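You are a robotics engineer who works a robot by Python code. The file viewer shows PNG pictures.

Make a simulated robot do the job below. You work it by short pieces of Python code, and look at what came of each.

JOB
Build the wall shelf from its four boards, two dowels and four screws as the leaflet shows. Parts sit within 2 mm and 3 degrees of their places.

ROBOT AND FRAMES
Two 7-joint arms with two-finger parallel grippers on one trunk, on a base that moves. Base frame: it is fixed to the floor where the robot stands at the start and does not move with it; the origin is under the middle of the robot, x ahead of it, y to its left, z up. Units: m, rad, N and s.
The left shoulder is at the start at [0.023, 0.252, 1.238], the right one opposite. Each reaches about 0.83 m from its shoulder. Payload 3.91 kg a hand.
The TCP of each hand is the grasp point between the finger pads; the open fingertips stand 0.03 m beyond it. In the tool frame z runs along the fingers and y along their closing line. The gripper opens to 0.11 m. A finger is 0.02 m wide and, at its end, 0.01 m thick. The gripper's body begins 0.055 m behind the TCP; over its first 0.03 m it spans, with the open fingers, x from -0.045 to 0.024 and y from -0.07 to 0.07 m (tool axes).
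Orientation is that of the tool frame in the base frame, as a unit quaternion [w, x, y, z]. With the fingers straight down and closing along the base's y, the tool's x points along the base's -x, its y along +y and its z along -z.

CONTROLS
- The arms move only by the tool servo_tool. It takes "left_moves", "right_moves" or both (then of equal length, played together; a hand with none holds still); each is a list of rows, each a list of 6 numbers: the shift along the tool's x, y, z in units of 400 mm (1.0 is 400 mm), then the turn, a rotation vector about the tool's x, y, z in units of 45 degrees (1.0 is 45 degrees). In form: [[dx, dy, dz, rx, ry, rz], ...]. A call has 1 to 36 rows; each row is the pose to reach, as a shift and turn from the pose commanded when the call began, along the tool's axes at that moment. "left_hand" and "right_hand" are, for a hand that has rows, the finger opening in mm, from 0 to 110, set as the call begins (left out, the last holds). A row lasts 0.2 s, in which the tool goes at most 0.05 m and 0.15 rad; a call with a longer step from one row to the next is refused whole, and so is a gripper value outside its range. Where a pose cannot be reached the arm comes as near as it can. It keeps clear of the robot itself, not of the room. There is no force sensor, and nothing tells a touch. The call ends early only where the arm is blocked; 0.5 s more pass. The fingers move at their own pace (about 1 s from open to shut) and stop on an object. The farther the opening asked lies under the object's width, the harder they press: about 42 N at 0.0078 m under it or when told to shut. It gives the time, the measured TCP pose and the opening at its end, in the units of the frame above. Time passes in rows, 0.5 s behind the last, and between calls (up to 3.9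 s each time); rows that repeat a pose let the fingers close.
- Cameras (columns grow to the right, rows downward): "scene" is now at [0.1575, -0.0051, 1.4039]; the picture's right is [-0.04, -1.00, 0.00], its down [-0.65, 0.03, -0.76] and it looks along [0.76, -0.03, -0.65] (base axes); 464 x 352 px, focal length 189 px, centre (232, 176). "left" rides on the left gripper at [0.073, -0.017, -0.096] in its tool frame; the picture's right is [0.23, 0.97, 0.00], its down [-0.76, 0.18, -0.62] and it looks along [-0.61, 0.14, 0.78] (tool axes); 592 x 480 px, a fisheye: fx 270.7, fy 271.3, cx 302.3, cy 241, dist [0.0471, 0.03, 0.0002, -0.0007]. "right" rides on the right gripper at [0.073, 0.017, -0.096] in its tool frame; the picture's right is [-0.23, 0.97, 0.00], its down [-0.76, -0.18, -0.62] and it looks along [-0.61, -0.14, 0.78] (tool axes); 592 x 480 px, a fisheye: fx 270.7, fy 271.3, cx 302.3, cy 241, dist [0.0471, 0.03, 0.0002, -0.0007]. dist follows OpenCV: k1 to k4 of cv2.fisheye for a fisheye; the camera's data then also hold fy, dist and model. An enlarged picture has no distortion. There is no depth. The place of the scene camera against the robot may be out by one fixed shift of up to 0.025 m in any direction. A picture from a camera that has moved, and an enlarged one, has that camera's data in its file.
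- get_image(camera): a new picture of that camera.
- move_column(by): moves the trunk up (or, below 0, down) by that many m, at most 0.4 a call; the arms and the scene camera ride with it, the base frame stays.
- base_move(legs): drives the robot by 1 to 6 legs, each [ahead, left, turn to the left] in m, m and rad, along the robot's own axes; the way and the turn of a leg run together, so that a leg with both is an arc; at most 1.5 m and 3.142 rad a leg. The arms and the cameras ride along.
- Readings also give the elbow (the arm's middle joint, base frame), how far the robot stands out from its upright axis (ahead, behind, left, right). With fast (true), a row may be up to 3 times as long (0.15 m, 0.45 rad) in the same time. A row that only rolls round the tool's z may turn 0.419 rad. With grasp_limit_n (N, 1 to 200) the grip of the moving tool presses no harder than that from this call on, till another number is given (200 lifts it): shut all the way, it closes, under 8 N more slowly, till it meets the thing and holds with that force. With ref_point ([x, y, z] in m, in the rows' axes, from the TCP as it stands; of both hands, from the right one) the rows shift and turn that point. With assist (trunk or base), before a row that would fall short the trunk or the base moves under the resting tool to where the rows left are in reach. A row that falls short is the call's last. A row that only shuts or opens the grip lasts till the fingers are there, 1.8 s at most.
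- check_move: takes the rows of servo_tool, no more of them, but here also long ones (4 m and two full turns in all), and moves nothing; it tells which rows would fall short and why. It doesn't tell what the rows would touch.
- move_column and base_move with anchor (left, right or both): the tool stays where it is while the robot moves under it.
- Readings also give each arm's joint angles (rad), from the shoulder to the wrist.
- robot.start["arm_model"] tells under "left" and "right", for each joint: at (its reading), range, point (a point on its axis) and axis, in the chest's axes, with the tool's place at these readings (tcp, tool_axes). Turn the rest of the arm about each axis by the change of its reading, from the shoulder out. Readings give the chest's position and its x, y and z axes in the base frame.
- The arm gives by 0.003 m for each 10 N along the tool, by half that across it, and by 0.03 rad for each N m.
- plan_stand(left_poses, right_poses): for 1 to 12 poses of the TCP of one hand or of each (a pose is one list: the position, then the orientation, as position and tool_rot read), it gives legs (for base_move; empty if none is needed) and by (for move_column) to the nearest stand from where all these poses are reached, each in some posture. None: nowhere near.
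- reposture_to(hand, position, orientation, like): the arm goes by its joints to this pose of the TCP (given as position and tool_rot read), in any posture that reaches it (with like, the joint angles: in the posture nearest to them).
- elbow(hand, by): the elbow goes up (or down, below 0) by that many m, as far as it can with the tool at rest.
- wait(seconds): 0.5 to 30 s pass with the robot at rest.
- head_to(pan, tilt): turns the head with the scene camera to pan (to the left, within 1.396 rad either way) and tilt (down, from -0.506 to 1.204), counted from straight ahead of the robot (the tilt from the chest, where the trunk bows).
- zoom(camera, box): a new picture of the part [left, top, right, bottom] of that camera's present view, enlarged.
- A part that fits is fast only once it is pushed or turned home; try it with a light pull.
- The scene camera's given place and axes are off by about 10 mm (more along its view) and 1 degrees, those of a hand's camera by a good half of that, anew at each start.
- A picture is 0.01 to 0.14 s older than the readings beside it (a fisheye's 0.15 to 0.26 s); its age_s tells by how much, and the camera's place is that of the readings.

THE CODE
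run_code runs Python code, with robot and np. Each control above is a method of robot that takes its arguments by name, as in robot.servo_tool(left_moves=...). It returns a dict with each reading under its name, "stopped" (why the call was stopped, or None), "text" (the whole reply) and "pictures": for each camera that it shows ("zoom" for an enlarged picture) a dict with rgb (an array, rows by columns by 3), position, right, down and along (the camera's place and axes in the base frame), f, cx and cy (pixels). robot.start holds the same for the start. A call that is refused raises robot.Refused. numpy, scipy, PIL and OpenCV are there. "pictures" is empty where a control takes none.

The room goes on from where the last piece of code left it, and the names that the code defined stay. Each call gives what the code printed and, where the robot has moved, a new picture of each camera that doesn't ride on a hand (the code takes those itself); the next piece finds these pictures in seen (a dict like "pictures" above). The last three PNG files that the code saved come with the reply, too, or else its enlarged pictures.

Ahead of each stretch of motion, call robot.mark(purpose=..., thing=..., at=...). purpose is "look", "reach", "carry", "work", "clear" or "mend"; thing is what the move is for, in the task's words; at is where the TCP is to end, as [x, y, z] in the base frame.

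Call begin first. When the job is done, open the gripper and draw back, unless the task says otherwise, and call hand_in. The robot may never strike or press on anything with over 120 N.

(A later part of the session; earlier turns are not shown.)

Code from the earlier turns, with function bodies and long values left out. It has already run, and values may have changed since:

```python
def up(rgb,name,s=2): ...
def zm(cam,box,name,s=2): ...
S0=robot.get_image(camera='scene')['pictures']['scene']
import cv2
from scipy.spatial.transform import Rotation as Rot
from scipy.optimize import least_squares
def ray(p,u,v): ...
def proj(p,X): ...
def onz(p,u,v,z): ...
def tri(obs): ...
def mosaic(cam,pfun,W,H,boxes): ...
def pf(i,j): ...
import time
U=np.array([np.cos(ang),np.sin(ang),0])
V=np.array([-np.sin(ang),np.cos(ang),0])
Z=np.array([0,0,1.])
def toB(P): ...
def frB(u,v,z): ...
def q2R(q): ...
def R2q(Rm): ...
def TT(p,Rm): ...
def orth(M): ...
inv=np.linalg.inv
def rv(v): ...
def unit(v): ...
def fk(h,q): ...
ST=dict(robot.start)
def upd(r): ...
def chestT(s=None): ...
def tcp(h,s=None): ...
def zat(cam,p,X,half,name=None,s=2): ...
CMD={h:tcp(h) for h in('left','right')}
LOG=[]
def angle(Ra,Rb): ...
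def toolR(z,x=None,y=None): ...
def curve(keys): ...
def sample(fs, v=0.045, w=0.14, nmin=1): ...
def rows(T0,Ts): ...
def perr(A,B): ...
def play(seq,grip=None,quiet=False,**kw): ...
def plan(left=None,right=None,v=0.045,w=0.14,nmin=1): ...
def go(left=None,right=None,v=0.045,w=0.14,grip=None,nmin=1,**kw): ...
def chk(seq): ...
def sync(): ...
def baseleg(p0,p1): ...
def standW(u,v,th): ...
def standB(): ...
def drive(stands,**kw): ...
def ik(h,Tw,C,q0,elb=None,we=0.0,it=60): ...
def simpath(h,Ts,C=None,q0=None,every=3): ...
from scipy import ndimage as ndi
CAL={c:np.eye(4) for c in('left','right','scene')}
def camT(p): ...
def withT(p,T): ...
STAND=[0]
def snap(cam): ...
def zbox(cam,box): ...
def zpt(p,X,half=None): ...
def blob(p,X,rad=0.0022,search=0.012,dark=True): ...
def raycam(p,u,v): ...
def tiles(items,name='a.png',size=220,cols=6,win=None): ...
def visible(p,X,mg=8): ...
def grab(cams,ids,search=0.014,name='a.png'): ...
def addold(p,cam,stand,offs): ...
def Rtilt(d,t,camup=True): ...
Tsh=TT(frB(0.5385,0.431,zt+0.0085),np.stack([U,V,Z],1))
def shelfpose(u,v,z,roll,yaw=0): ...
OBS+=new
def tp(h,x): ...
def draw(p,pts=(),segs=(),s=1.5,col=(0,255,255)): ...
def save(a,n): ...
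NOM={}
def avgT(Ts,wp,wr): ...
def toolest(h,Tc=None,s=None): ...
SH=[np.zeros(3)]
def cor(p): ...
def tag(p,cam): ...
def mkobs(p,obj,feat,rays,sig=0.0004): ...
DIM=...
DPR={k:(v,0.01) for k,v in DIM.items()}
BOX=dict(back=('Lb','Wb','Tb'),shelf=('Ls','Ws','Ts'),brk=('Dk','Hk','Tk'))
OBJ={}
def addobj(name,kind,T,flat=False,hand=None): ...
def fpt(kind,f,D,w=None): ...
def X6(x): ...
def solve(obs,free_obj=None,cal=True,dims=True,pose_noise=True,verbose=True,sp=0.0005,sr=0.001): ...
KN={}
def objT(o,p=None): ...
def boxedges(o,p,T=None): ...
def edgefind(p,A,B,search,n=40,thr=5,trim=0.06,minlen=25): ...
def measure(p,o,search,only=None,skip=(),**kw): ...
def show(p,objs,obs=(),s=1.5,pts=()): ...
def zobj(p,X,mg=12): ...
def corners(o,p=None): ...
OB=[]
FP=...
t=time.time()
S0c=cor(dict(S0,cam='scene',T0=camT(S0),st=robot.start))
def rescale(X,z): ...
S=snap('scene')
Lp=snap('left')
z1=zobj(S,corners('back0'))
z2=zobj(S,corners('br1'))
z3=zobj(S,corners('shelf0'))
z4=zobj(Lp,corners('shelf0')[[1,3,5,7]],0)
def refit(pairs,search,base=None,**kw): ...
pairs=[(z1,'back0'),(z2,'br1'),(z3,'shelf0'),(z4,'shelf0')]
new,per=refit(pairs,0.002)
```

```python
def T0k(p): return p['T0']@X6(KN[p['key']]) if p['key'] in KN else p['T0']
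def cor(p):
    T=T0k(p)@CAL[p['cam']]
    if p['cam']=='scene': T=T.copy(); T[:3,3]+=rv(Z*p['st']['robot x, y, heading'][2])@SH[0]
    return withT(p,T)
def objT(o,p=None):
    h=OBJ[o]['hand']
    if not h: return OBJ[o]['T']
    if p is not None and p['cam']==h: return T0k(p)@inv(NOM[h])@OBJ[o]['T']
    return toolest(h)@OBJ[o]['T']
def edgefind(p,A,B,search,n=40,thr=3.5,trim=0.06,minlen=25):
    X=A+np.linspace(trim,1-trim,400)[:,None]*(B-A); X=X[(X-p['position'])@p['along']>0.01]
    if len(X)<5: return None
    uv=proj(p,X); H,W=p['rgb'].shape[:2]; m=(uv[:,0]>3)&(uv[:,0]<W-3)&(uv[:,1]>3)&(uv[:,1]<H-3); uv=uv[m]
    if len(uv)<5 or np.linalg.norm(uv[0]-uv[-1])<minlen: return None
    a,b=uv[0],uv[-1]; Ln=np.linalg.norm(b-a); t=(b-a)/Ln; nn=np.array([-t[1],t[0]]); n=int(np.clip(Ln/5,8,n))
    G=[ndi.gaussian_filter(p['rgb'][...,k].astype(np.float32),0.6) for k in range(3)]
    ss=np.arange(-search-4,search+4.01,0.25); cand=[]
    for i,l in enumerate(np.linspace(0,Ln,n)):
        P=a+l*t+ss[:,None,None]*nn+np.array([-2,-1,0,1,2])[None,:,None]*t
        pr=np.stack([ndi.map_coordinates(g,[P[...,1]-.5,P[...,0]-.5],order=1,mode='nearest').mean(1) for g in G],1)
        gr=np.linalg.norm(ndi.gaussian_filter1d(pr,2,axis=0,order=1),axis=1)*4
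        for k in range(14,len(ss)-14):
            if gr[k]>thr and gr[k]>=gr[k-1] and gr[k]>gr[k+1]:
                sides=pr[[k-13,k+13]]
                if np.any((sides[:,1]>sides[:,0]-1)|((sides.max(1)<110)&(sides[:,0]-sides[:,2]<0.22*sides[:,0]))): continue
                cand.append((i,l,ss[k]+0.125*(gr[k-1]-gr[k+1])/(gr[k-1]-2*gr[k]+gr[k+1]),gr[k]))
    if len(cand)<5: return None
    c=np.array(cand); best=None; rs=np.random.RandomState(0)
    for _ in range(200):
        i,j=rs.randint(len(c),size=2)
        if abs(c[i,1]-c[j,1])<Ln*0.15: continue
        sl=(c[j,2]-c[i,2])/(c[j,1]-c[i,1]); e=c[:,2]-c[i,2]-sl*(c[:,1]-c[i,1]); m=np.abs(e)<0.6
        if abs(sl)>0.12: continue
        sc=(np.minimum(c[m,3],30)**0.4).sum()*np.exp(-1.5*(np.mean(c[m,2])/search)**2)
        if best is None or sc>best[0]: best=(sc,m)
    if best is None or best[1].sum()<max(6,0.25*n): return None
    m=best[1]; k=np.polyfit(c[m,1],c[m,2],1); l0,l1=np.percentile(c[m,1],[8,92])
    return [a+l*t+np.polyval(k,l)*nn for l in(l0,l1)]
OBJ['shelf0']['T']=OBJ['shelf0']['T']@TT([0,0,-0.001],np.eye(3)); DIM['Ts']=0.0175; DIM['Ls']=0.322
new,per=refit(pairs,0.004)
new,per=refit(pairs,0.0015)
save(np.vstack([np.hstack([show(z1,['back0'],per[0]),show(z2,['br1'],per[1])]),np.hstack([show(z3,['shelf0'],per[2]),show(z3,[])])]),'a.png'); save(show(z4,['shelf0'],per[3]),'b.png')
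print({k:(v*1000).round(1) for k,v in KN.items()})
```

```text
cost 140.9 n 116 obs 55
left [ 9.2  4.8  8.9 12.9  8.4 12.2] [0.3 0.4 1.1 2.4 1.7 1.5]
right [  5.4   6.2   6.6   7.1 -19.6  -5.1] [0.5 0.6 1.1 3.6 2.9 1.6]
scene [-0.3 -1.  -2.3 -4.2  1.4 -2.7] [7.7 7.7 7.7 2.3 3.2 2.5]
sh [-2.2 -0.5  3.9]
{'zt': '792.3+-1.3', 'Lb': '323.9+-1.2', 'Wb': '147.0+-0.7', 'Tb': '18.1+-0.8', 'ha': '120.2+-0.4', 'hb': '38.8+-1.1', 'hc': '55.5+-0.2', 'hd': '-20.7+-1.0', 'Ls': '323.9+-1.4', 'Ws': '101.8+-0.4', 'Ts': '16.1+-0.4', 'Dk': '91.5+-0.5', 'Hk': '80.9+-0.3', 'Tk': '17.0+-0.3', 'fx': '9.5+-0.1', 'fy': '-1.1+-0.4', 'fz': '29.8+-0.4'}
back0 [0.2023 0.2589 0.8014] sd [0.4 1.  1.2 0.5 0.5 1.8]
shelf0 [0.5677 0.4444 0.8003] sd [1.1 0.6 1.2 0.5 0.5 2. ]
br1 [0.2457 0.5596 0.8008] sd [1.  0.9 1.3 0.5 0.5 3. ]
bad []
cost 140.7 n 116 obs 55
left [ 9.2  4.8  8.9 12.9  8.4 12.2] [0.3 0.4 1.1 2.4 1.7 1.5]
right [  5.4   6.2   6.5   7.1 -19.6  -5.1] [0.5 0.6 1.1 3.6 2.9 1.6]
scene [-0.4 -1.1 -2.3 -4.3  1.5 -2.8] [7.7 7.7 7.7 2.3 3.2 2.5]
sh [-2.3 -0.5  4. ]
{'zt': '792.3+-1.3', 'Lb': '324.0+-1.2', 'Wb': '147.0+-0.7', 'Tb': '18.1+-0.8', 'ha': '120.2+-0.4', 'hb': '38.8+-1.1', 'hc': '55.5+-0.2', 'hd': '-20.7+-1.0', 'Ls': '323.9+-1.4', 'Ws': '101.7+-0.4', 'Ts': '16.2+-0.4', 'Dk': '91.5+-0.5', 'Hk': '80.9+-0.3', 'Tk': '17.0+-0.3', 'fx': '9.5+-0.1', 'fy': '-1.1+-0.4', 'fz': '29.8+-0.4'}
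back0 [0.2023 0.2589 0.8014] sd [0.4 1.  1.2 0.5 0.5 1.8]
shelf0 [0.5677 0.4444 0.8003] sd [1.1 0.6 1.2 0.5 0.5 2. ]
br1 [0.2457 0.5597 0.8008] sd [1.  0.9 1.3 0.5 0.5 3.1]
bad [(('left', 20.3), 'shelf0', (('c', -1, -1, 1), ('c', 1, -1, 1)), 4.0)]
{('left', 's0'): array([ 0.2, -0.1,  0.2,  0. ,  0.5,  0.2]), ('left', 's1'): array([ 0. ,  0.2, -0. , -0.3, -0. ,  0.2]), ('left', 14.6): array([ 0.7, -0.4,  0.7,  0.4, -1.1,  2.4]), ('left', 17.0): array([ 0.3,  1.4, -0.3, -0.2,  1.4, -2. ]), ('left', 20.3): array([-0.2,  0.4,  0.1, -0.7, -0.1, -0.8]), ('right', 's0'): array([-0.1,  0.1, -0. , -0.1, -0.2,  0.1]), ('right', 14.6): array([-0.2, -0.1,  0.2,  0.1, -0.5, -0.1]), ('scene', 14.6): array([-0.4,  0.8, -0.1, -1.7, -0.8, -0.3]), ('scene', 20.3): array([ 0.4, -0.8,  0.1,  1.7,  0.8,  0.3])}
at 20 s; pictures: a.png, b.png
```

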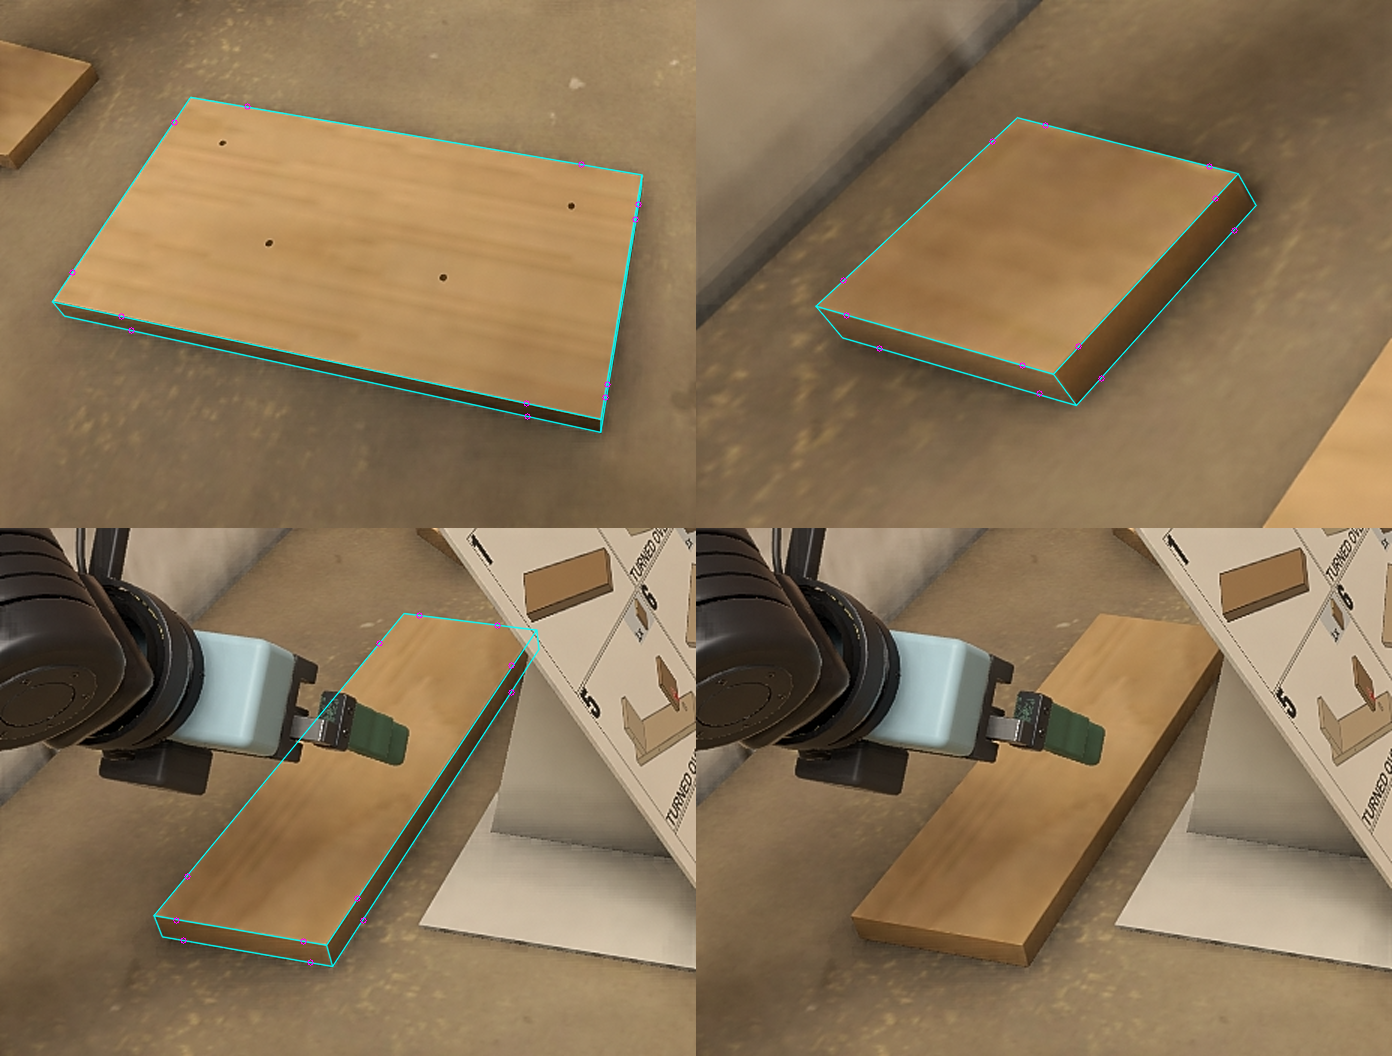

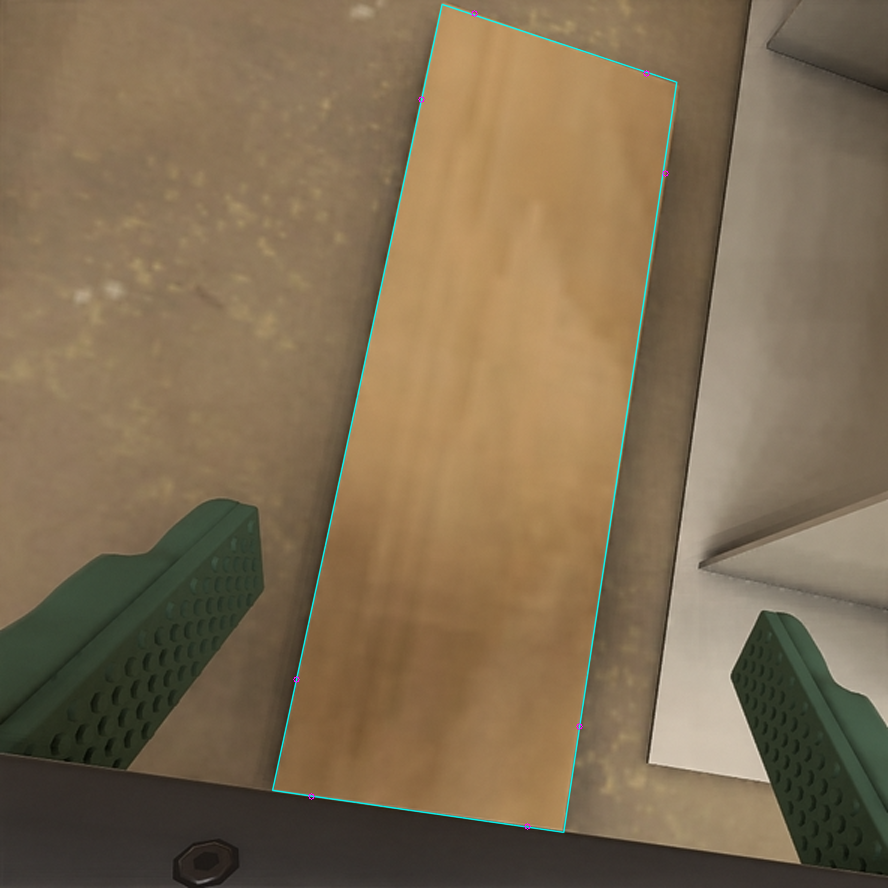

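```python
new=[b for b in new if not(b['cam']=='left' and b['feat'][0][1]==-1 and b['feat'][1][1]==-1)]
OB+=new; solve(OB)
Tsh=OBJ['shelf0']['T']; a=unit(Tsh[:3,0]*[1,1,0]); print(np.degrees(np.arctan2(a@V,a@U)))
zt=DIM['zt']
c=Tsh[:3,3].copy(); c[2]=zt
Tg=TT(c+a*(-0.022-0.014)+Z*0.0315,Rtilt(a,45))
T1=TT(Tg[:3,3]+Z*0.03-a*0.01,Tg[:3,:3])
simpath('left',[T1,Tg],every=1)
robot.mark(purpose='reach',thing='shelf board',at=[float(x) for x in Tg[:3,3]])
r=go(left=T1,v=0.03)
Lp=snap('left'); z5=zobj(Lp,corners('shelf0')[[1,3,5,7]],0)
m=measure(z5,'shelf0',0.004,only=lambda f:not(f[0][1]==-1 and f[1][1]==-1))
solve(OB+m)
save(show(z5,['shelf0'],m),'a.png')
```

```text
cost 133.3 n 116 obs 54
left [ 9.2  4.7  8.7 12.1  8.6 11.2] [0.3 0.5 1.1 2.4 1.7 1.5]
right [  5.2   6.1   6.3   6.2 -18.4  -4.9] [0.5 0.6 1.1 3.7 3.  1.6]
scene [-1.1 -0.5 -3.1 -1.6  3.4 -4.6] [7.7 7.7 7.7 2.7 3.3 2.6]
sh [-3.7  0.3  3.5]
{'zt': '793.6+-1.4', 'Lb': '323.2+-1.2', 'Wb': '147.1+-0.7', 'Tb': '17.4+-0.9', 'ha': '120.1+-0.4', 'hb': '40.5+-1.3', 'hc': '55.4+-0.2', 'hd': '-18.9+-1.3', 'Ls': '324.4+-1.4', 'Ws': '101.2+-0.5', 'Ts': '16.1+-0.4', 'Dk': '91.0+-0.6', 'Hk': '80.6+-0.4', 'Tk': '16.9+-0.3', 'fx': '9.6+-0.1', 'fy': '-1.0+-0.4', 'fz': '29.9+-0.4'}
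back0 [0.2004 0.259  0.8023] sd [0.4 1.3 1.2 0.5 0.5 1.8]
shelf0 [0.5651 0.4441 0.8017] sd [1.5 0.6 1.4 0.5 0.5 2.1]
br1 [0.243  0.5582 0.8021] sd [1.3 1.4 1.4 0.5 0.5 3.2]
bad []
-0.14102995027420154
0 e0.0000 [ 1.68  0.86 -1.47  1.    1.12 -0.57 -2.65] elb [0.09 0.49 1.07] wr [0.38 0.44 0.99]
1 e0.0000 [ 1.64  0.78 -1.47  0.84  1.2  -0.51 -2.76] elb [0.1  0.47 1.05] wr [0.39 0.44 0.96]
left B [0.5169 0.4455 0.8535] err [-1.5  2.1 -1.6  0.9  5.5  2.2] w 0.11 elb [0.091 0.495 1.068] q [1.66, 0.86, -1.45, 0.993, 1.114, -0.581, -2.66]
cost 180.2 n 122 obs 57
left [ 8.9  4.7  8.6 12.2 10.4 11.2] [0.3 0.4 1.  2.2 1.7 1.5]
right [  5.2   6.1   6.3   6.  -18.2  -4.9] [0.5 0.6 1.1 3.6 2.9 1.6]
scene [-1.4 -0.1 -3.1  0.1  4.1 -6.3] [7.7 7.7 7.7 2.7 3.2 2.6]
sh [-4.2  0.7  3.1]
{'zt': '794.1+-1.3', 'Lb': '322.6+-1.2', 'Wb': '147.1+-0.7', 'Tb': '16.9+-0.8', 'ha': '120.1+-0.4', 'hb': '40.6+-1.3', 'hc': '55.4+-0.2', 'hd': '-18.8+-1.2', 'Ls': '324.7+-1.3', 'Ws': '100.8+-0.4', 'Ts': '16.2+-0.4', 'Dk': '90.6+-0.6', 'Hk': '80.5+-0.3', 'Tk': '16.9+-0.3', 'fx': '9.6+-0.1', 'fy': '-1.0+-0.4', 'fz': '29.9+-0.4'}
back0 [0.2002 0.2589 0.8026] sd [0.4 1.3 1.2 0.5 0.5 1.8]
shelf0 [0.5644 0.4441 0.8022] sd [1.3 0.4 1.3 0.5 0.5 1.9]
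br1 [0.2422 0.5571 0.8026] sd [1.2 1.4 1.3 0.5 0.5 3.1]
bad [(('left', 20.3), 'shelf0', (('c', -1, -1, 1), ('c', 1, -1, 1)), 5.2), (('left', 22.0), 'shelf0', (('c', 1, -1, 1), ('c', 1, 1, 1)), 4.9)]
at 22 s; pictures: scene, a.png
```

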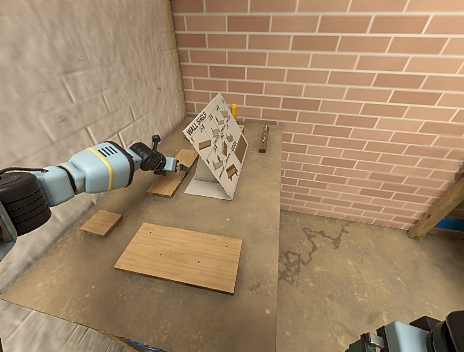

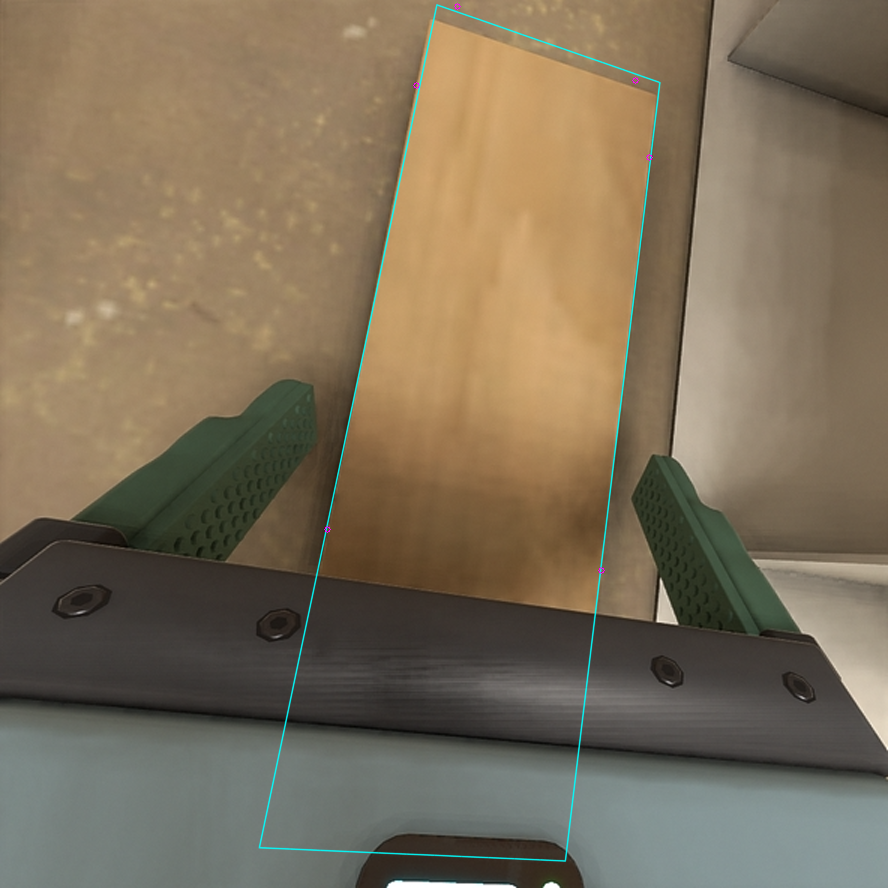

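```python
old=z5
Lp=snap('left'); print(perr(Lp['Traw'],old['Traw']))
r=upd(robot.wait(seconds=0.5)); print(ST['clock'],perr(tcp('left'),CMD['left']))
Lp=snap('left'); print(perr(Lp['Traw'],old['Traw']), perr(toolest('left'),CMD['left']))
z5=zobj(Lp,corners('shelf0')[[1,3,5,7]],0)
noNear=lambda f:not(f[0][1]==-1 and f[1][1]==-1)
m=measure(z5,'shelf0',0.008,only=noNear,thr=8)
solve(OB+m)
save(show(z5,['shelf0'],m),'a.png')
print({k:(v*1000).round(1) for k,v in KN.items()})
```

```text
[0. 0. 0. 0. 0. 0.]
22.5 [-1.4102  2.1888 -1.8205  2.7406  5.1349  2.9906]
[ 0.      0.     -0.1     0.9735 -0.6362  0.6166] [-1.3633  1.3651 -2.9604  3.2966  4.6563  2.6867]
cost 153.2 n 122 obs 56
left [ 9.   4.7  8.8 12.3  9.3 11.6] [0.3 0.4 1.  2.2 1.7 1.5]
right [  5.1   6.2   6.4   6.3 -18.   -4.9] [0.5 0.6 1.1 3.6 2.9 1.6]
scene [-1.5  0.  -3.1  0.2  4.4 -5.7] [7.7 7.7 7.7 2.7 3.3 2.6]
sh [-4.2  0.7  2.9]
{'zt': '794.1+-1.3', 'Lb': '322.5+-1.2', 'Wb': '147.0+-0.7', 'Tb': '16.9+-0.8', 'ha': '120.0+-0.4', 'hb': '40.7+-1.3', 'hc': '55.4+-0.2', 'hd': '-18.7+-1.3', 'Ls': '324.6+-1.4', 'Ws': '100.8+-0.4', 'Ts': '16.2+-0.4', 'Dk': '90.6+-0.6', 'Hk': '80.5+-0.3', 'Tk': '16.9+-0.3', 'fx': '9.6+-0.1', 'fy': '-1.1+-0.4', 'fz': '29.9+-0.4'}
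back0 [0.2002 0.2589 0.8026] sd [0.4 1.3 1.2 0.5 0.5 1.8]
shelf0 [0.5644 0.4438 0.8022] sd [1.5 0.4 1.3 0.5 0.5 1.9]
br1 [0.2424 0.557  0.8026] sd [1.2 1.4 1.3 0.5 0.5 3.1]
bad [(('left', 20.3), 'shelf0', (('c', -1, -1, 1), ('c', 1, -1, 1)), 5.0)]
{('left', 's0'): array([ 0.2, -0.1,  0.1,  0. ,  0.4,  0.2]), ('left', 's1'): array([ 0. ,  0.1, -0. , -0.3, -0. ,  0.2]), ('left', 14.6): array([ 0.8, -0.4,  0.7,  0.3, -1.1,  2.2]), ('left', 17.0): array([ 0.1,  1.4, -0.4, -0. ,  1.3, -2.2]), ('left', 20.3): array([ 0.4,  0.3,  0.4, -0.5,  0.4, -2. ]), ('left', 22.5): array([-0.5, -0.1, -0.1, -0.2, -0.2,  1.5]), ('right', 's0'): array([-0.1,  0.1, -0. , -0.2, -0.2,  0.1]), ('right', 14.6): array([-0.2, -0.1,  0.2,  0.1, -0.5, -0.1]), ('scene', 14.6): array([-0.2,  0.4,  0. , -0.9, -0.4, -0.1]), ('scene', 20.3): array([ 0.2, -0.4, -0. ,  0.9,  0.4,  0. ])}
at 22 s; pictures: scene, a.png
```

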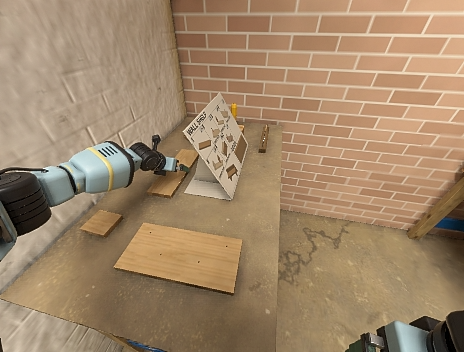

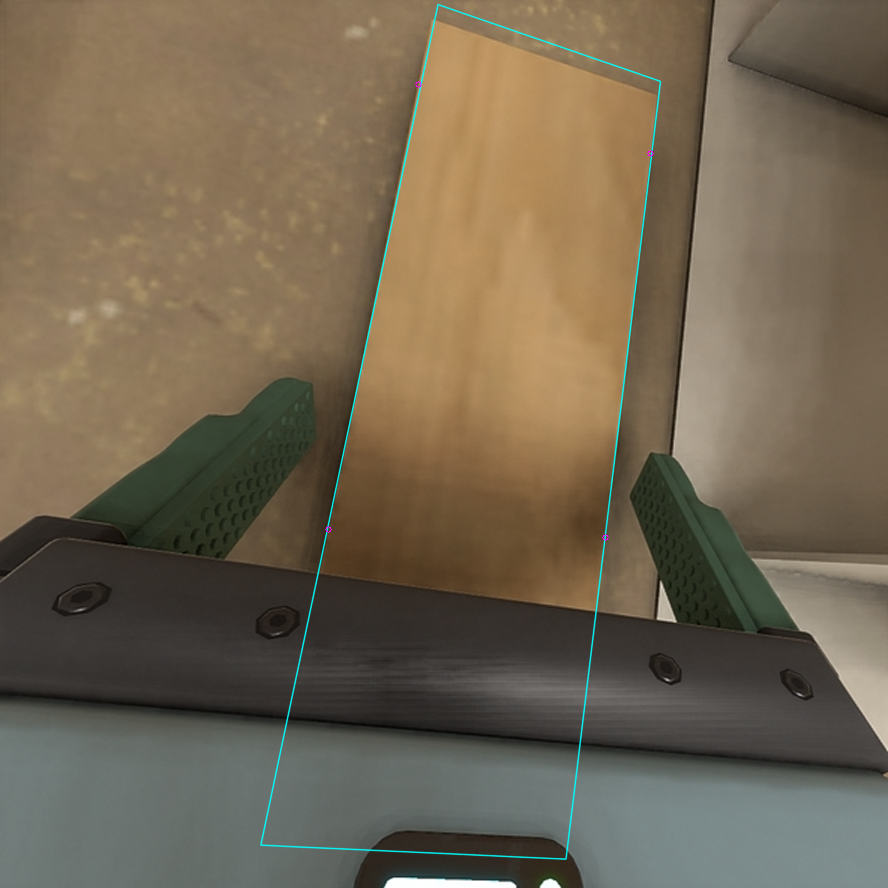

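```python
ztop=DIM['zt']+DIM['Ts']
for p,pts in((z4,[(442,3),(678,83)]),(z5,[(433,19),(659,95)])):
    p=cor(p); print(toB(p['position']),[toB(onz(p,u/1.5,v/1.5,ztop)) for u,v in pts],p['f'],p['cx'],p['cy'])
print(toB(corners('shelf0')[[5,7]]))
zz=zpt(snap('left'),corners('shelf0')[5]); zz2=zpt(snap('left'),corners('shelf0')[7]); 
save(np.hstack([show(zz,['shelf0'],s=1.2),show(zz2,['shelf0'],s=1.2)]),'a.png')
print(zz['f'],zz['cx'],zz['cy'],zz2['f'],zz2['cx'],zz2['cy'])
Lp=snap('left'); save(show(Lp,['shelf0'],s=2),'b.png')
```

```text
[0.4219 0.4336 1.0352] [array([0.7276, 0.494 , 0.8103]), array([0.7268, 0.3925, 0.8103])] 413.7 377.0 468.2
[0.4996 0.4514 0.9642] [array([0.7191, 0.495 , 0.8103]), array([0.7195, 0.3934, 0.8103])] 277.4 345.8 342.6
[[0.7267 0.3934 0.8104]
 [0.7267 0.4942 0.8104]]
996.3 -56.9 1201.2 1059.2 501.4 1237.3
at 22 s; pictures: a.png, b.png
```

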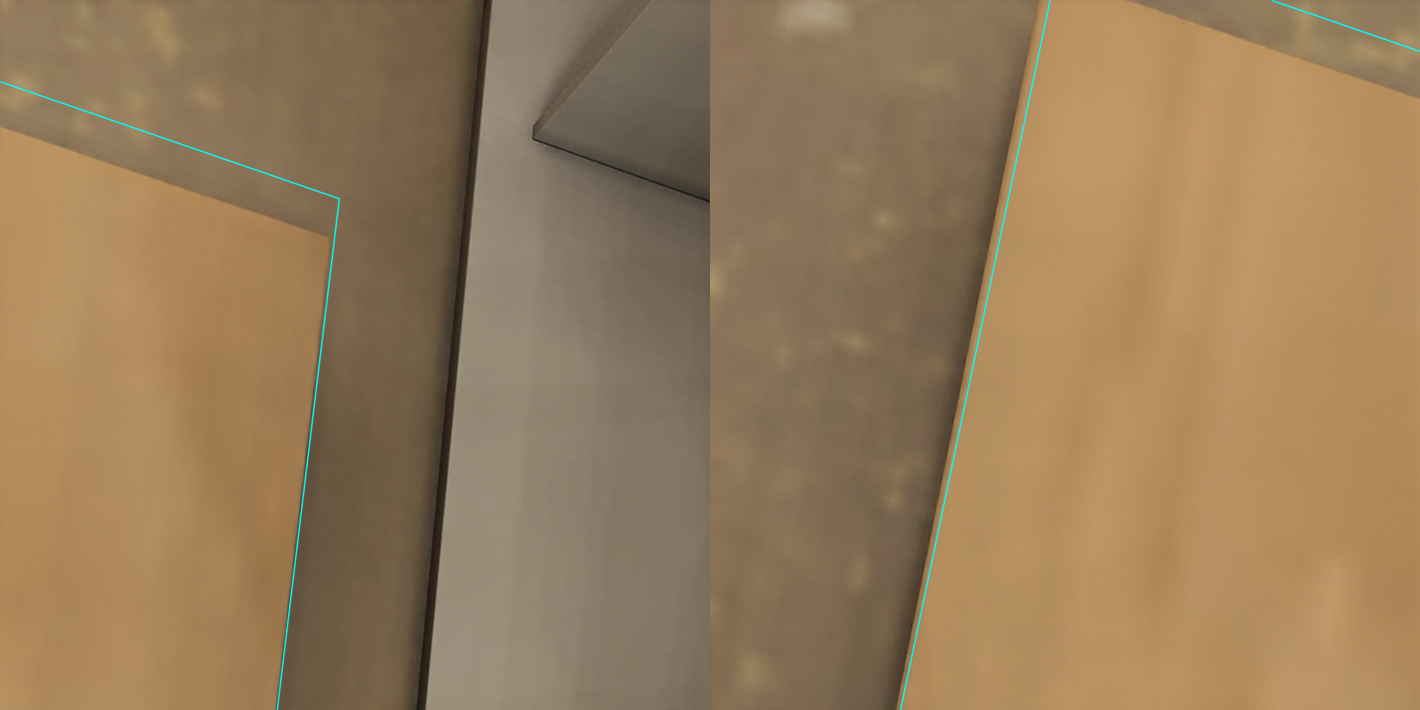

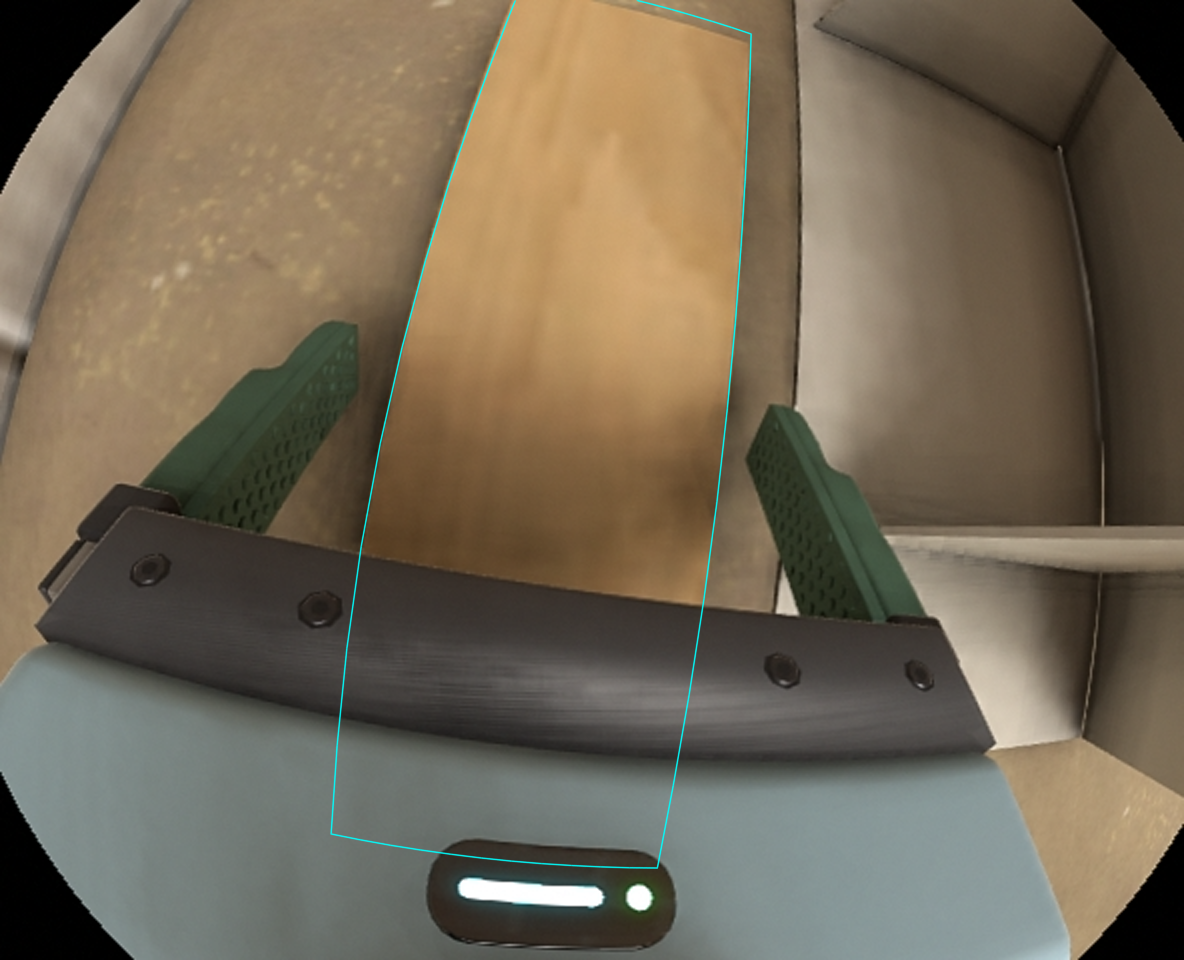

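```python
import copy
m=[b for b in m if not(b['feat'][0][1]==1 and b['feat'][1][1]==1)]
e=edgefind(z5,onz(cor(z5),433/1.5,19/1.5,ztop),onz(cor(z5),659/1.5,95/1.5,ztop),3) 
e=edgefind(cor(z5),onz(cor(z5),433/1.5,19/1.5,ztop),onz(cor(z5),659/1.5,95/1.5,ztop),3); print(e)
m.append(mkobs(z5,'shelf0',(('c',1,-1,1),('c',1,1,1)),[raycam(z5,*x) for x in e],0.001))
def state(): return copy.deepcopy((CAL,SH,DIM,OBJ,KN))
def restore(s):
    s=copy.deepcopy(s); CAL.update(s[0]); SH[0]=s[1][0]; DIM.update(s[2]); OBJ.update(s[3]); KN.clear(); KN.update(s[4])
s0=state()
print('--- readings'); solve(OB+m); print({k:(v*1000).round(1) for k,v in KN.items()})
restore(s0)
cm={('left',17.0):LOG[0][1]['left'],('left',20.3):LOG[1][1]['left'],('left',22.5):LOG[2][1]['left']}
print('--- cmd'); solve([dict(b,T0=cm[b['key']]@NOM['left']) if b['key'] in cm else b for b in OB+m]); print({k:(v*1000).round(1) for k,v in KN.items()})
for k in(0.98,1.02):
    restore(s0); print('--- f',k)
    def sc(b):
        if b['cam']=='scene': return b
        d=b['d']*[k,k,1]; return dict(b,d=d/np.linalg.norm(d,axis=1,keepdims=True))
    solve([sc(b) for b in OB+m])
restore(s0)
```

```text
[array([308.9333,  19.8419]), array([420.2275,  57.3848])]
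--- readings
cost 183.4 n 122 obs 57
left [ 9.1  4.5  8.6 10.6  9.3 10.9] [0.3 0.4 1.  2.2 1.6 1.5]
right [  5.    6.    6.3   5.3 -17.2  -4.6] [0.5 0.6 1.1 3.6 2.9 1.6]
scene [-0.8 -0.2 -2.7 -2.1  0.8 -4.8] [7.7 7.7 7.7 2.6 3.2 2.6]
sh [-3.   0.   2.7]
{'zt': '794.6+-1.3', 'Lb': '322.0+-1.2', 'Wb': '146.4+-0.7', 'Tb': '16.9+-0.8', 'ha': '119.9+-0.4', 'hb': '42.0+-1.3', 'hc': '55.3+-0.2', 'hd': '-17.4+-1.2', 'Ls': '321.9+-1.2', 'Ws': '100.7+-0.4', 'Ts': '16.1+-0.4', 'Dk': '90.7+-0.6', 'Hk': '80.2+-0.3', 'Tk': '16.8+-0.3', 'fx': '9.6+-0.1', 'fy': '-1.0+-0.4', 'fz': '29.9+-0.4'}
back0 [0.1988 0.2589 0.803 ] sd [0.4 1.3 1.2 0.5 0.5 1.8]
shelf0 [0.5606 0.4436 0.8027] sd [1.3 0.4 1.3 0.5 0.5 1.9]
br1 [0.2406 0.5569 0.803 ] sd [1.2 1.4 1.3 0.5 0.5 3.1]
bad [(('left', 22.5), 'shelf0', (('c', -1, 1, 1), ('c', 1, 1, 1)), 4.0)]
{('left', 's0'): array([ 0.2, -0.1,  0.1,  0.1,  0.4,  0.2]), ('left', 's1'): array([ 0. ,  0.1, -0. , -0.2, -0. ,  0.2]), ('left', 14.6): array([ 0.9, -0.4,  0.7,  0.4, -0.9,  2.2]), ('left', 17.0): array([ 0. ,  1.4, -0.5,  0.1,  1.3, -2.3]), ('left', 20.3): array([ 0.1,  1.2,  1.1, -2.4, -0.1, -2.3]), ('left', 22.5): array([-0.1, -1.1, -0.8,  1.5,  0.2,  1.6]), ('right', 's0'): array([-0.1,  0.1, -0. , -0.2, -0.2,  0.1]), ('right', 14.6): array([-0.2, -0.1,  0.2,  0.1, -0.5, -0.1]), ('scene', 14.6): array([-0.1,  0.2,  0.1, -0.4, -0.2, -0.2]), ('scene', 20.3): array([ 0.1, -0.2, -0.1,  0.4,  0.2,  0.1])}
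--- cmd
cost 146.9 n 122 obs 57
left [ 9.3  4.4  8.2  8.8  8.  11.4] [0.3 0.4 1.  2.2 1.6 1.5]
right [  5.    5.9   5.9   3.5 -17.1  -3.9] [0.5 0.6 1.1 3.6 2.9 1.6]
scene [-0.4 -0.6 -3.  -1.1  0.8 -3.5] [7.7 7.7 7.7 2.7 3.2 2.6]
sh [-3.1 -0.5  3.4]
{'zt': '796.3+-1.3', 'Lb': '322.7+-1.2', 'Wb': '146.9+-0.7', 'Tb': '16.1+-0.8', 'ha': '119.9+-0.4', 'hb': '41.3+-1.3', 'hc': '55.3+-0.2', 'hd': '-18.1+-1.2', 'Ls': '322.8+-1.3', 'Ws': '101.2+-0.4', 'Ts': '16.2+-0.4', 'Dk': '90.9+-0.6', 'Hk': '80.4+-0.3', 'Tk': '16.8+-0.3', 'fx': '9.6+-0.1', 'fy': '-0.9+-0.4', 'fz': '29.8+-0.4'}
back0 [0.1998 0.2587 0.8043] sd [0.4 1.3 1.2 0.5 0.5 1.8]
shelf0 [0.5624 0.4432 0.8044] sd [1.3 0.4 1.3 0.5 0.5 1.8]
br1 [0.2419 0.5569 0.8047] sd [1.2 1.4 1.3 0.5 0.5 3.1]
bad [(('left', 20.3), 'shelf0', (('c', -1, -1, 1), ('c', 1, -1, 1)), 4.2)]
{('left', 's0'): array([ 0.2, -0.1,  0.1,  0. ,  0.4,  0.1]), ('left', 's1'): array([ 0. ,  0.2, -0.1, -0.3, -0.1,  0.1]), ('left', 14.6): array([ 0.8,  0. ,  0.5,  0. , -1. ,  2.3]), ('left', 17.0): array([-0.2,  1. , -0.6,  0.4,  1. , -2. ]), ('left', 20.3): array([ 0.8,  0.7,  0.5, -1.4,  0.7, -1.7]), ('left', 22.5): array([-0.7, -0.5,  0.1,  0.4, -0.4,  1. ]), ('right', 's0'): array([-0.1,  0.1, -0. , -0.2, -0.2,  0.1]), ('right', 14.6): array([-0.2,  0. ,  0.2, -0. , -0.5,  0. ]), ('scene', 14.6): array([-0.3,  0.4,  0.2, -0.7, -0.4, -0.3]), ('scene', 20.3): array([ 0.3, -0.4, -0.2,  0.6,  0.4,  0.2])}
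--- f 0.98
cost 134.7 n 122 obs 57
left [ 9.2  4.4  5.5  9.6  8.8 10.8] [0.3 0.4 1.1 2.2 1.6 1.5]
right [  4.2   6.3   3.    6.4 -11.7  -4. ] [0.5 0.6 1.1 3.7 2.9 1.6]
scene [-0.7 -0.3 -1.8 -3.  -0.5 -5.3] [7.7 7.7 7.7 2.6 3.2 2.6]
sh [-2.   0.3  2. ]
{'zt': '794.4+-1.3', 'Lb': '321.4+-1.2', 'Wb': '146.1+-0.7', 'Tb': '16.7+-0.8', 'ha': '119.5+-0.4', 'hb': '42.1+-1.3', 'hc': '55.3+-0.2', 'hd': '-17.3+-1.2', 'Ls': '320.5+-1.2', 'Ws': '100.4+-0.4', 'Ts': '16.1+-0.4', 'Dk': '90.5+-0.6', 'Hk': '80.0+-0.3', 'Tk': '16.8+-0.3', 'fx': '9.6+-0.1', 'fy': '-0.8+-0.4', 'fz': '30.0+-0.4'}
back0 [0.1994 0.2592 0.8027] sd [0.4 1.3 1.2 0.5 0.5 1.8]
shelf0 [0.5596 0.4434 0.8024] sd [1.3 0.4 1.3 0.5 0.5 1.9]
br1 [0.2407 0.5565 0.8028] sd [1.2 1.4 1.3 0.5 0.5 3.1]
bad []
--- f 1.02
cost 273.2 n 122 obs 57
left [ 9.   4.1 11.5  8.2  9.2 10.5] [0.3 0.4 1.  2.3 1.7 1.5]
right [  5.8   5.5   9.3   2.5 -22.4  -5. ] [0.5 0.6 1.1 3.6 2.9 1.6]
scene [-0.8 -0.5 -3.5 -2.3  1.4 -5.1] [7.7 7.7 7.7 2.7 3.2 2.6]
sh [-3.6 -0.2  3.7]
{'zt': '795.0+-1.3', 'Lb': '322.5+-1.2', 'Wb': '146.6+-0.7', 'Tb': '17.2+-0.8', 'ha': '120.3+-0.4', 'hb': '42.2+-1.3', 'hc': '55.3+-0.2', 'hd': '-17.1+-1.2', 'Ls': '322.5+-1.3', 'Ws': '100.9+-0.4', 'Ts': '16.2+-0.4', 'Dk': '90.8+-0.6', 'Hk': '80.4+-0.3', 'Tk': '16.9+-0.3', 'fx': '9.5+-0.1', 'fy': '-1.2+-0.4', 'fz': '29.9+-0.4'}
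back0 [0.1981 0.2587 0.8036] sd [0.4 1.3 1.2 0.5 0.5 1.8]
shelf0 [0.5606 0.4437 0.8031] sd [1.3 0.4 1.3 0.5 0.5 1.9]
br1 [0.24   0.5573 0.8034] sd [1.2 1.4 1.3 0.5 0.5 3.1]
bad [(('left', 17.0), 'back0', (('h', 1, 1),), 5.2), (('left', 17.0), 'back0', (('h', 2, 1),), 6.5)]
at 22 s; pictures: none, as the robot has not moved
```

```python
import inspect
INT={c:np.zeros(3) for c in CAL}   # scale-1, dx, dy
def cor(p):
    if 'f0' not in p: p['f0'],p['cx0'],p['cy0'],p['fy0']=p['f'],p['cx'],p['cy'],p.get('fy',p['f'])
    T=T0k(p)@CAL[p['cam']]
    if p['cam']=='scene': T=T.copy(); T[:3,3]+=rv(Z*p['st']['robot x, y, heading'][2])@SH[0]
    q=withT(p,T); k,dx,dy=INT[p['cam']]
    q['f']=p['f0']/(1+k); q['fy']=p['fy0']/(1+k); q['cx']=p['cx0']-dx*q['f']; q['cy']=p['cy0']-dy*q['f']
    return q
def raycam(p,u,v):
    q=dict(p,position=np.zeros(3),right=[1,0,0],down=[0,1,0],along=[0,0,1])
    if 'f0' in p: q.update(f=p['f0'],fy=p['fy0'],cx=p['cx0'],cy=p['cy0'])
    return ray(q,u,v)[1]
def solve(obs,free_obj=None,cal=True,dims=True,pose_noise=True,verbose=True,sp=0.0006,sr=0.0015):
    objs=[o for o in (free_obj if free_obj is not None else OBJ) if any(b['obj']==o for b in obs)]
    ih=[b['obj']=='finger' or OBJ[b['obj']]['hand']==b['cam'] for b in obs]
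    keys=sorted({b['key'] for b,i in zip(obs,ih) if not i},key=str) if pose_noise else []
    stands=sorted({b['stand'] for b,i in zip(obs,ih) if not i}); dn=(list(DIM) if dims is True else list(dims or []))
    idx={};n=0
    def al(k,m):
        nonlocal n; idx[k]=np.arange(n,n+m); n+=m
    cams=(['left','right','scene'] if cal is True else list(cal or []))
    for c in cams: al(('cal',c),6); al(('int',c),3)
    if 'scene' in cams: al('sh',3)
    for d in dn: al(('d',d),1)
    for o in objs: al(('o',o),6)
    for k in keys: al(('k',k),6)
    for s in stands[:-1]: al(('s',s),3)
    x0=np.zeros(n)
    for c in cams: x0[idx['cal',c]]=np.r_[CAL[c][:3,3],Rot.from_matrix(CAL[c][:3,:3]).as_rotvec()]; x0[idx['int',c]]=INT[c]
    if 'scene' in cams: x0[idx['sh']]=SH[0]
    for d in dn: x0[idx['d',d]]=DIM[d]
    for k in keys: x0[idx['k',k]]=KN.get(k,np.zeros(6))
    def X6f(x): return TT(x[:3],cv2.Rodrigues(np.ascontiguousarray(x[3:6]))[0])
    def unpack(x):
        C={c:(X6f(x[idx['cal',c]]) if c in cams else CAL[c]) for c in CAL}; sh=x[idx['sh']] if 'sh' in idx else SH[0]
        I={c:(x[idx['int',c]] if c in cams else INT[c]) for c in CAL}
        D=dict(DIM); D.update({d:x[idx['d',d]][0] for d in dn})
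        Ob={o:(OBJ[o]['T']@X6f(x[idx['o',o]]) if o in objs else OBJ[o]['T']) for o in OBJ}
        return C,sh,D,Ob,I
    def robs(i,x,U_,cache):
        C,sh,D,Ob,I=U_; b=obs[i]; c=b['cam']
        if ih[i]: Tc=NOM[c]@C[c]
        else:
            if b['key'] not in cache:
                Tc=b['T0']
                if ('k',b['key']) in idx: Tc=Tc@X6f(x[idx['k',b['key']]])
                Tc=Tc@C[c]
                if c=='scene': Tc[:3,3]+=X6f(np.array([0,0,0,0,0,b['hd']],float))[:3,:3]@sh
                if ('s',b['stand']) in idx: e=x[idx['s',b['stand']]]; Tc=TT(Tc[:3,3]+[e[0],e[1],0],X6f(np.array([0,0,0,0,0,e[2]]))[:3,:3]@Tc[:3,:3])
                cache[b['key']]=Tc
            Tc=cache[b['key']]
        if b['obj']=='finger': To=np.eye(4); kind=None
        else:
            To=Ob[b['obj']]; kind=OBJ[b['obj']]['kind']; hh=OBJ[b['obj']]['hand']
            if hh and not ih[i]:
                Th=b['Th']
                if ('k',b.get('hk')) in idx: Th=Th@NOM[hh]@X6f(x[idx['k',b['hk']]])@inv(NOM[hh])
                To=Th@To
        P=[Tc[:3,:3].T@(To[:3,:3]@fpt(kind,f,D,b['w'])+To[:3,3]-Tc[:3,3]) for f in b['feat']]
        d=b['d']*[1+I[c][0],1+I[c][0],1]+b['d'][:,2:3]*[I[c][1],I[c][2],0]; d=d/np.sqrt((d*d).sum(1))[:,None]
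        if len(P)==1: e=P[0]/np.sqrt(P[0]@P[0])-d[0]
        else:
            A,B=P; nn=np.array([A[1]*B[2]-A[2]*B[1],A[2]*B[0]-A[0]*B[2],A[0]*B[1]-A[1]*B[0]]); e=d@nn/np.sqrt(nn@nn)
        return e/b['sig']
    if pose_noise:
        for b,i in zip(obs,ih):
            if not i and b.get('hk') and ('k',b['hk']) not in idx: al(('k',b['hk']),6); keys.append(b['hk']); x0=np.r_[x0,KN.get(b['hk'],np.zeros(6))]
    def prior(x,U_):
        C,sh,D,Ob,I=U_; pr=[np.zeros(1)]
        for c in cams: pr.append(x[idx['cal',c]]/np.array([.006]*3+[.012]*3 if c!='scene' else [.01]*3+[.017]*3)); pr.append(I[c]/[0.02,0.006,0.006])
        if 'sh' in idx: pr.append(sh/0.012)
        for d in dn: pr.append([(D[d]-DPR[d][0])/DPR[d][1]])
        for k in keys: pr.append(x[idx['k',k]]/np.array([sp]*3+[sr]*3)/(1.4 if k[0]=='scene' else 1))
        for s in stands[:-1]: pr.append(x[idx['s',s]]/0.002)
        for o in objs:
            pr.append(x[idx['o',o]]/np.array([.03]*3+[.3]*3))
            if callable(OBJ[o]['flat']): pr.append(OBJ[o]['flat'](Ob[o],D,Ob))
            elif OBJ[o]['flat']:
                T=Ob[o]; pr.append([T[0,2]/0.0005,T[1,2]/0.0005,(T[2,3]-D['zt']-D[BOX[OBJ[o]['kind']][2]]/2)/0.0003])
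        return np.concatenate(pr)
    dep={}
    for g,ii in idx.items():
        if g=='sh': L_=[i for i,b in enumerate(obs) if b['cam']=='scene']
        elif g[0] in('cal','int'): L_=[i for i,b in enumerate(obs) if b['cam']==g[1]]
        elif g[0]=='o': L_=[i for i,b in enumerate(obs) if b['obj']==g[1]]
        elif g[0]=='k': L_=[i for i,b in enumerate(obs) if b['key']==g[1] or b.get('hk')==g[1]]
        elif g[0]=='s': L_=[i for i,b in enumerate(obs) if b['stand']==g[1]]
        else: L_=list(range(len(obs)))
        for j in ii: dep[j]=L_
    x=x0.copy()
    for it in range(12):
        U_=unpack(x); ca={}; E=[robs(i,x,U_,ca) for i in range(len(obs))]; off=np.r_[0,np.cumsum([len(e) for e in E])]; pr=prior(x,U_)
        J=np.zeros((off[-1]+len(pr),n))
        for j in range(n):
            y=x.copy(); y[j]+=1e-6; U2=unpack(y); ca={}
            for i in dep[j]: J[off[i]:off[i+1],j]=(robs(i,y,U2,ca)-E[i])*1e6
            J[off[-1]:,j]=(prior(y,U2)-pr)*1e6
        e=np.concatenate(E); w=np.r_[(1+e*e/4)**(-0.25 if it<3 else -0.5),np.ones(len(pr))]; rr=np.r_[e,pr]*w; Jw=J*w[:,None]
        Hs=Jw.T@Jw; dx=-np.linalg.solve(Hs,Jw.T@rr); x=x+dx
        if np.abs(dx).max()<2e-5 and it>=3: break
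    U_=unpack(x); C,sh,D,Ob,I=U_; sd=np.sqrt(np.diag(inv(Hs))); ca={}
    for i,b in enumerate(obs): b['res']=float(np.abs(robs(i,x,U_,ca)).max())
    CAL.update(C); SH[0]=np.array(sh); DIM.update(D); INT.update({c:np.array(I[c]) for c in I})
    for o in objs: OBJ[o]['T']=Ob[o]
    KN.update({k:x[idx['k',k]] for k in keys})
    if verbose:
        print('cost %.1f n %d obs %d'%(rr@rr,n,len(obs)))
        for c in cams: print(c,(x[idx['cal',c]]*1000).round(1),(sd[idx['cal',c]]*1000).round(1),'int',(I[c]*1000).round(1),(sd[idx['int',c]]*1000).round(1))
        if 'sh' in idx: print('sh',(sh*1000).round(1))
        if dn: print(' '.join('%s=%.1f(%.1f)'%(d,DIM[d]*1000,sd[idx['d',d]][0]*1000) for d in dn if sd[idx['d',d]][0]<0.9*DPR[d][1]))
        for o in objs[-4:]: print(o,toB(Ob[o][:3,3]) if not OBJ[o]['hand'] else Ob[o][:3,3],'sd',(sd[idx['o',o]]*1000).round(1))
        print('bad',[(b['key'],b['obj'],b['feat'],round(b['res'],1)) for b in obs if b['res']>4][:12])
def state(): return copy.deepcopy((CAL,SH,DIM,OBJ,KN,INT))
def restore(s):
    s=copy.deepcopy(s); CAL.update(s[0]); SH[0]=s[1][0]; DIM.update(s[2]); OBJ.update(s[3]); KN.clear(); KN.update(s[4]); INT.update(s[5])
OB=[b for b in OB if b['sig']!=0.002]+m
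t=time.time(); solve(OB); print(time.time()-t); print({k:(v*1000).round(1) for k,v in KN.items()})
def toolnow(h):
    p=snap(h); return T0k(p)@inv(NOM[h])
print(inv(toolnow('left'))@OBJ['shelf0']['T'])
```

```text
cost 77.7 n 107 obs 50
left [9.  4.3 3.6 7.8 6.7 9.8] [0.5 0.7 1.4 3.  3.1 1.8] int [-28.2   4.4  -0.4] [5.2 4.5 4.6]
right [  4.2   6.5   3.5   7.3 -14.2  -4.2] [0.8 1.  2.  6.8 4.9 1.8] int [-10.1   3.    0.2] [12.2  5.3  5.5]
scene [-1.  -0.1 -0.8 -4.4 -3.6 -5.3] [7.8 7.8 8.1 5.9 5.4 3.1] int [ 0.9  3.1 -2.2] [9.7 4.  5.4]
sh [-1.3  1.1  0.8]
zt=794.9(1.5) Lb=320.3(1.5) Wb=145.6(0.9) Tb=17.1(0.9) ha=119.1(0.5) hb=42.4(1.6) hc=55.2(0.2) hd=-16.9(1.5) Ls=320.0(1.7) Ws=100.3(0.6) Ts=16.0(0.4) Dk=90.5(0.7) Hk=80.0(0.5) Tk=16.8(0.3) fx=9.7(0.1) fy=-0.5(0.4)
back0 [0.1989 0.2595 0.8034] sd [0.5 1.6 1.4 0.5 0.5 2.3]
shelf0 [0.5587 0.4434 0.8029] sd [1.5 0.5 1.5 0.5 0.5 2.2]
br1 [0.2402 0.5564 0.8032] sd [1.4 1.7 1.5 0.5 0.5 3.3]
bad []
1.0335886478424072
{('left', 's0'): array([ 0.2, -0.1,  0.1,  0. ,  0.4,  0.2]), ('left', 's1'): array([ 0. ,  0.1, -0. , -0.3, -0. ,  0.2]), ('left', 14.6): array([ 1.1, -0.1, -0.3,  0.6,  0.2,  1.7]), ('left', 17.0): array([-0.1,  0.7,  0.5, -0.7,  0.7, -0.9]), ('left', 20.3): array([-0. ,  0.7,  0.5, -1.8, -0.3, -3.4]), ('left', 22.5): array([ 0. , -0.6, -0.4,  1.3,  0.4,  1.9]), ('right', 's0'): array([-0.1,  0.1, -0. , -0.2, -0.2,  0.1]), ('right', 14.6): array([-0.2,  0.1,  0.2, -0.2, -0.8,  0.2]), ('scene', 14.6): array([-0.1,  0.1,  0.1, -0. , -0.6, -0.8]), ('scene', 20.3): array([ 0.1, -0.1, -0.1, -0. ,  0.6,  0.7])}
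[[ 0.71   -0.0016  0.7042 -0.0062]
 [-0.0011 -1.     -0.0011  0.0016]
 [ 0.7042 -0.     -0.71    0.0639]
 [ 0.      0.      0.      1.    ]]
at 22 s; pictures: none, as the robot has not moved
```

```python
def aim(h,T,Te=None):
    Te=toolnow(h) if Te is None else Te
    return CMD[h]@inv(Te)@T
def hold(h,g,n=4,**kw):
    hs=h if isinstance(h,(list,tuple)) else [h]
    return play({k:[CMD[k].copy()]*n for k in hs},grip={k:g for k in hs},**kw)
Tsh=OBJ['shelf0']['T']; a=unit(Tsh[:3,0]*[1,1,0]); zt=DIM['zt']; c=Tsh[:3,3].copy(); c[2]=zt
Tg=TT(c+a*(-0.018-0.014)+Z*0.031,Rtilt(a,45))
robot.mark(purpose='reach',thing='shelf board',at=[float(x) for x in Tg[:3,3]])
r=go(left=aim('left',Tg),v=0.015)
print(perr(toolest('left'),Tg))
r=hold('left',88,1)
print(ST['clock'],perr(toolest('left'),Tg))
Lp=snap('left'); save(show(Lp,['shelf0'],s=2),'b.png')
```

```text
left B [0.5266 0.4422 0.829 ] err [-1.3  0.2  0.6  2.6  4.4  1. ] w 0.11 elb [0.101 0.476 1.055] q [1.627, 0.787, -1.442, 0.866, 1.159, -0.525, -2.731]
[-0.6534 -1.157   2.3264  0.0604  1.6875 -0.0067]
left B [0.527  0.4424 0.829 ] err [-0.8  0.2  0.6  2.2  2.6  1.2] w 0.0998 elb [0.101 0.474 1.054] q [1.625, 0.787, -1.442, 0.864, 1.161, -0.524, -2.733]
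24.0 [-0.8093 -0.8689  2.4404  1.243   0.4979  0.2468]
at 24 s; pictures: scene, b.png
```

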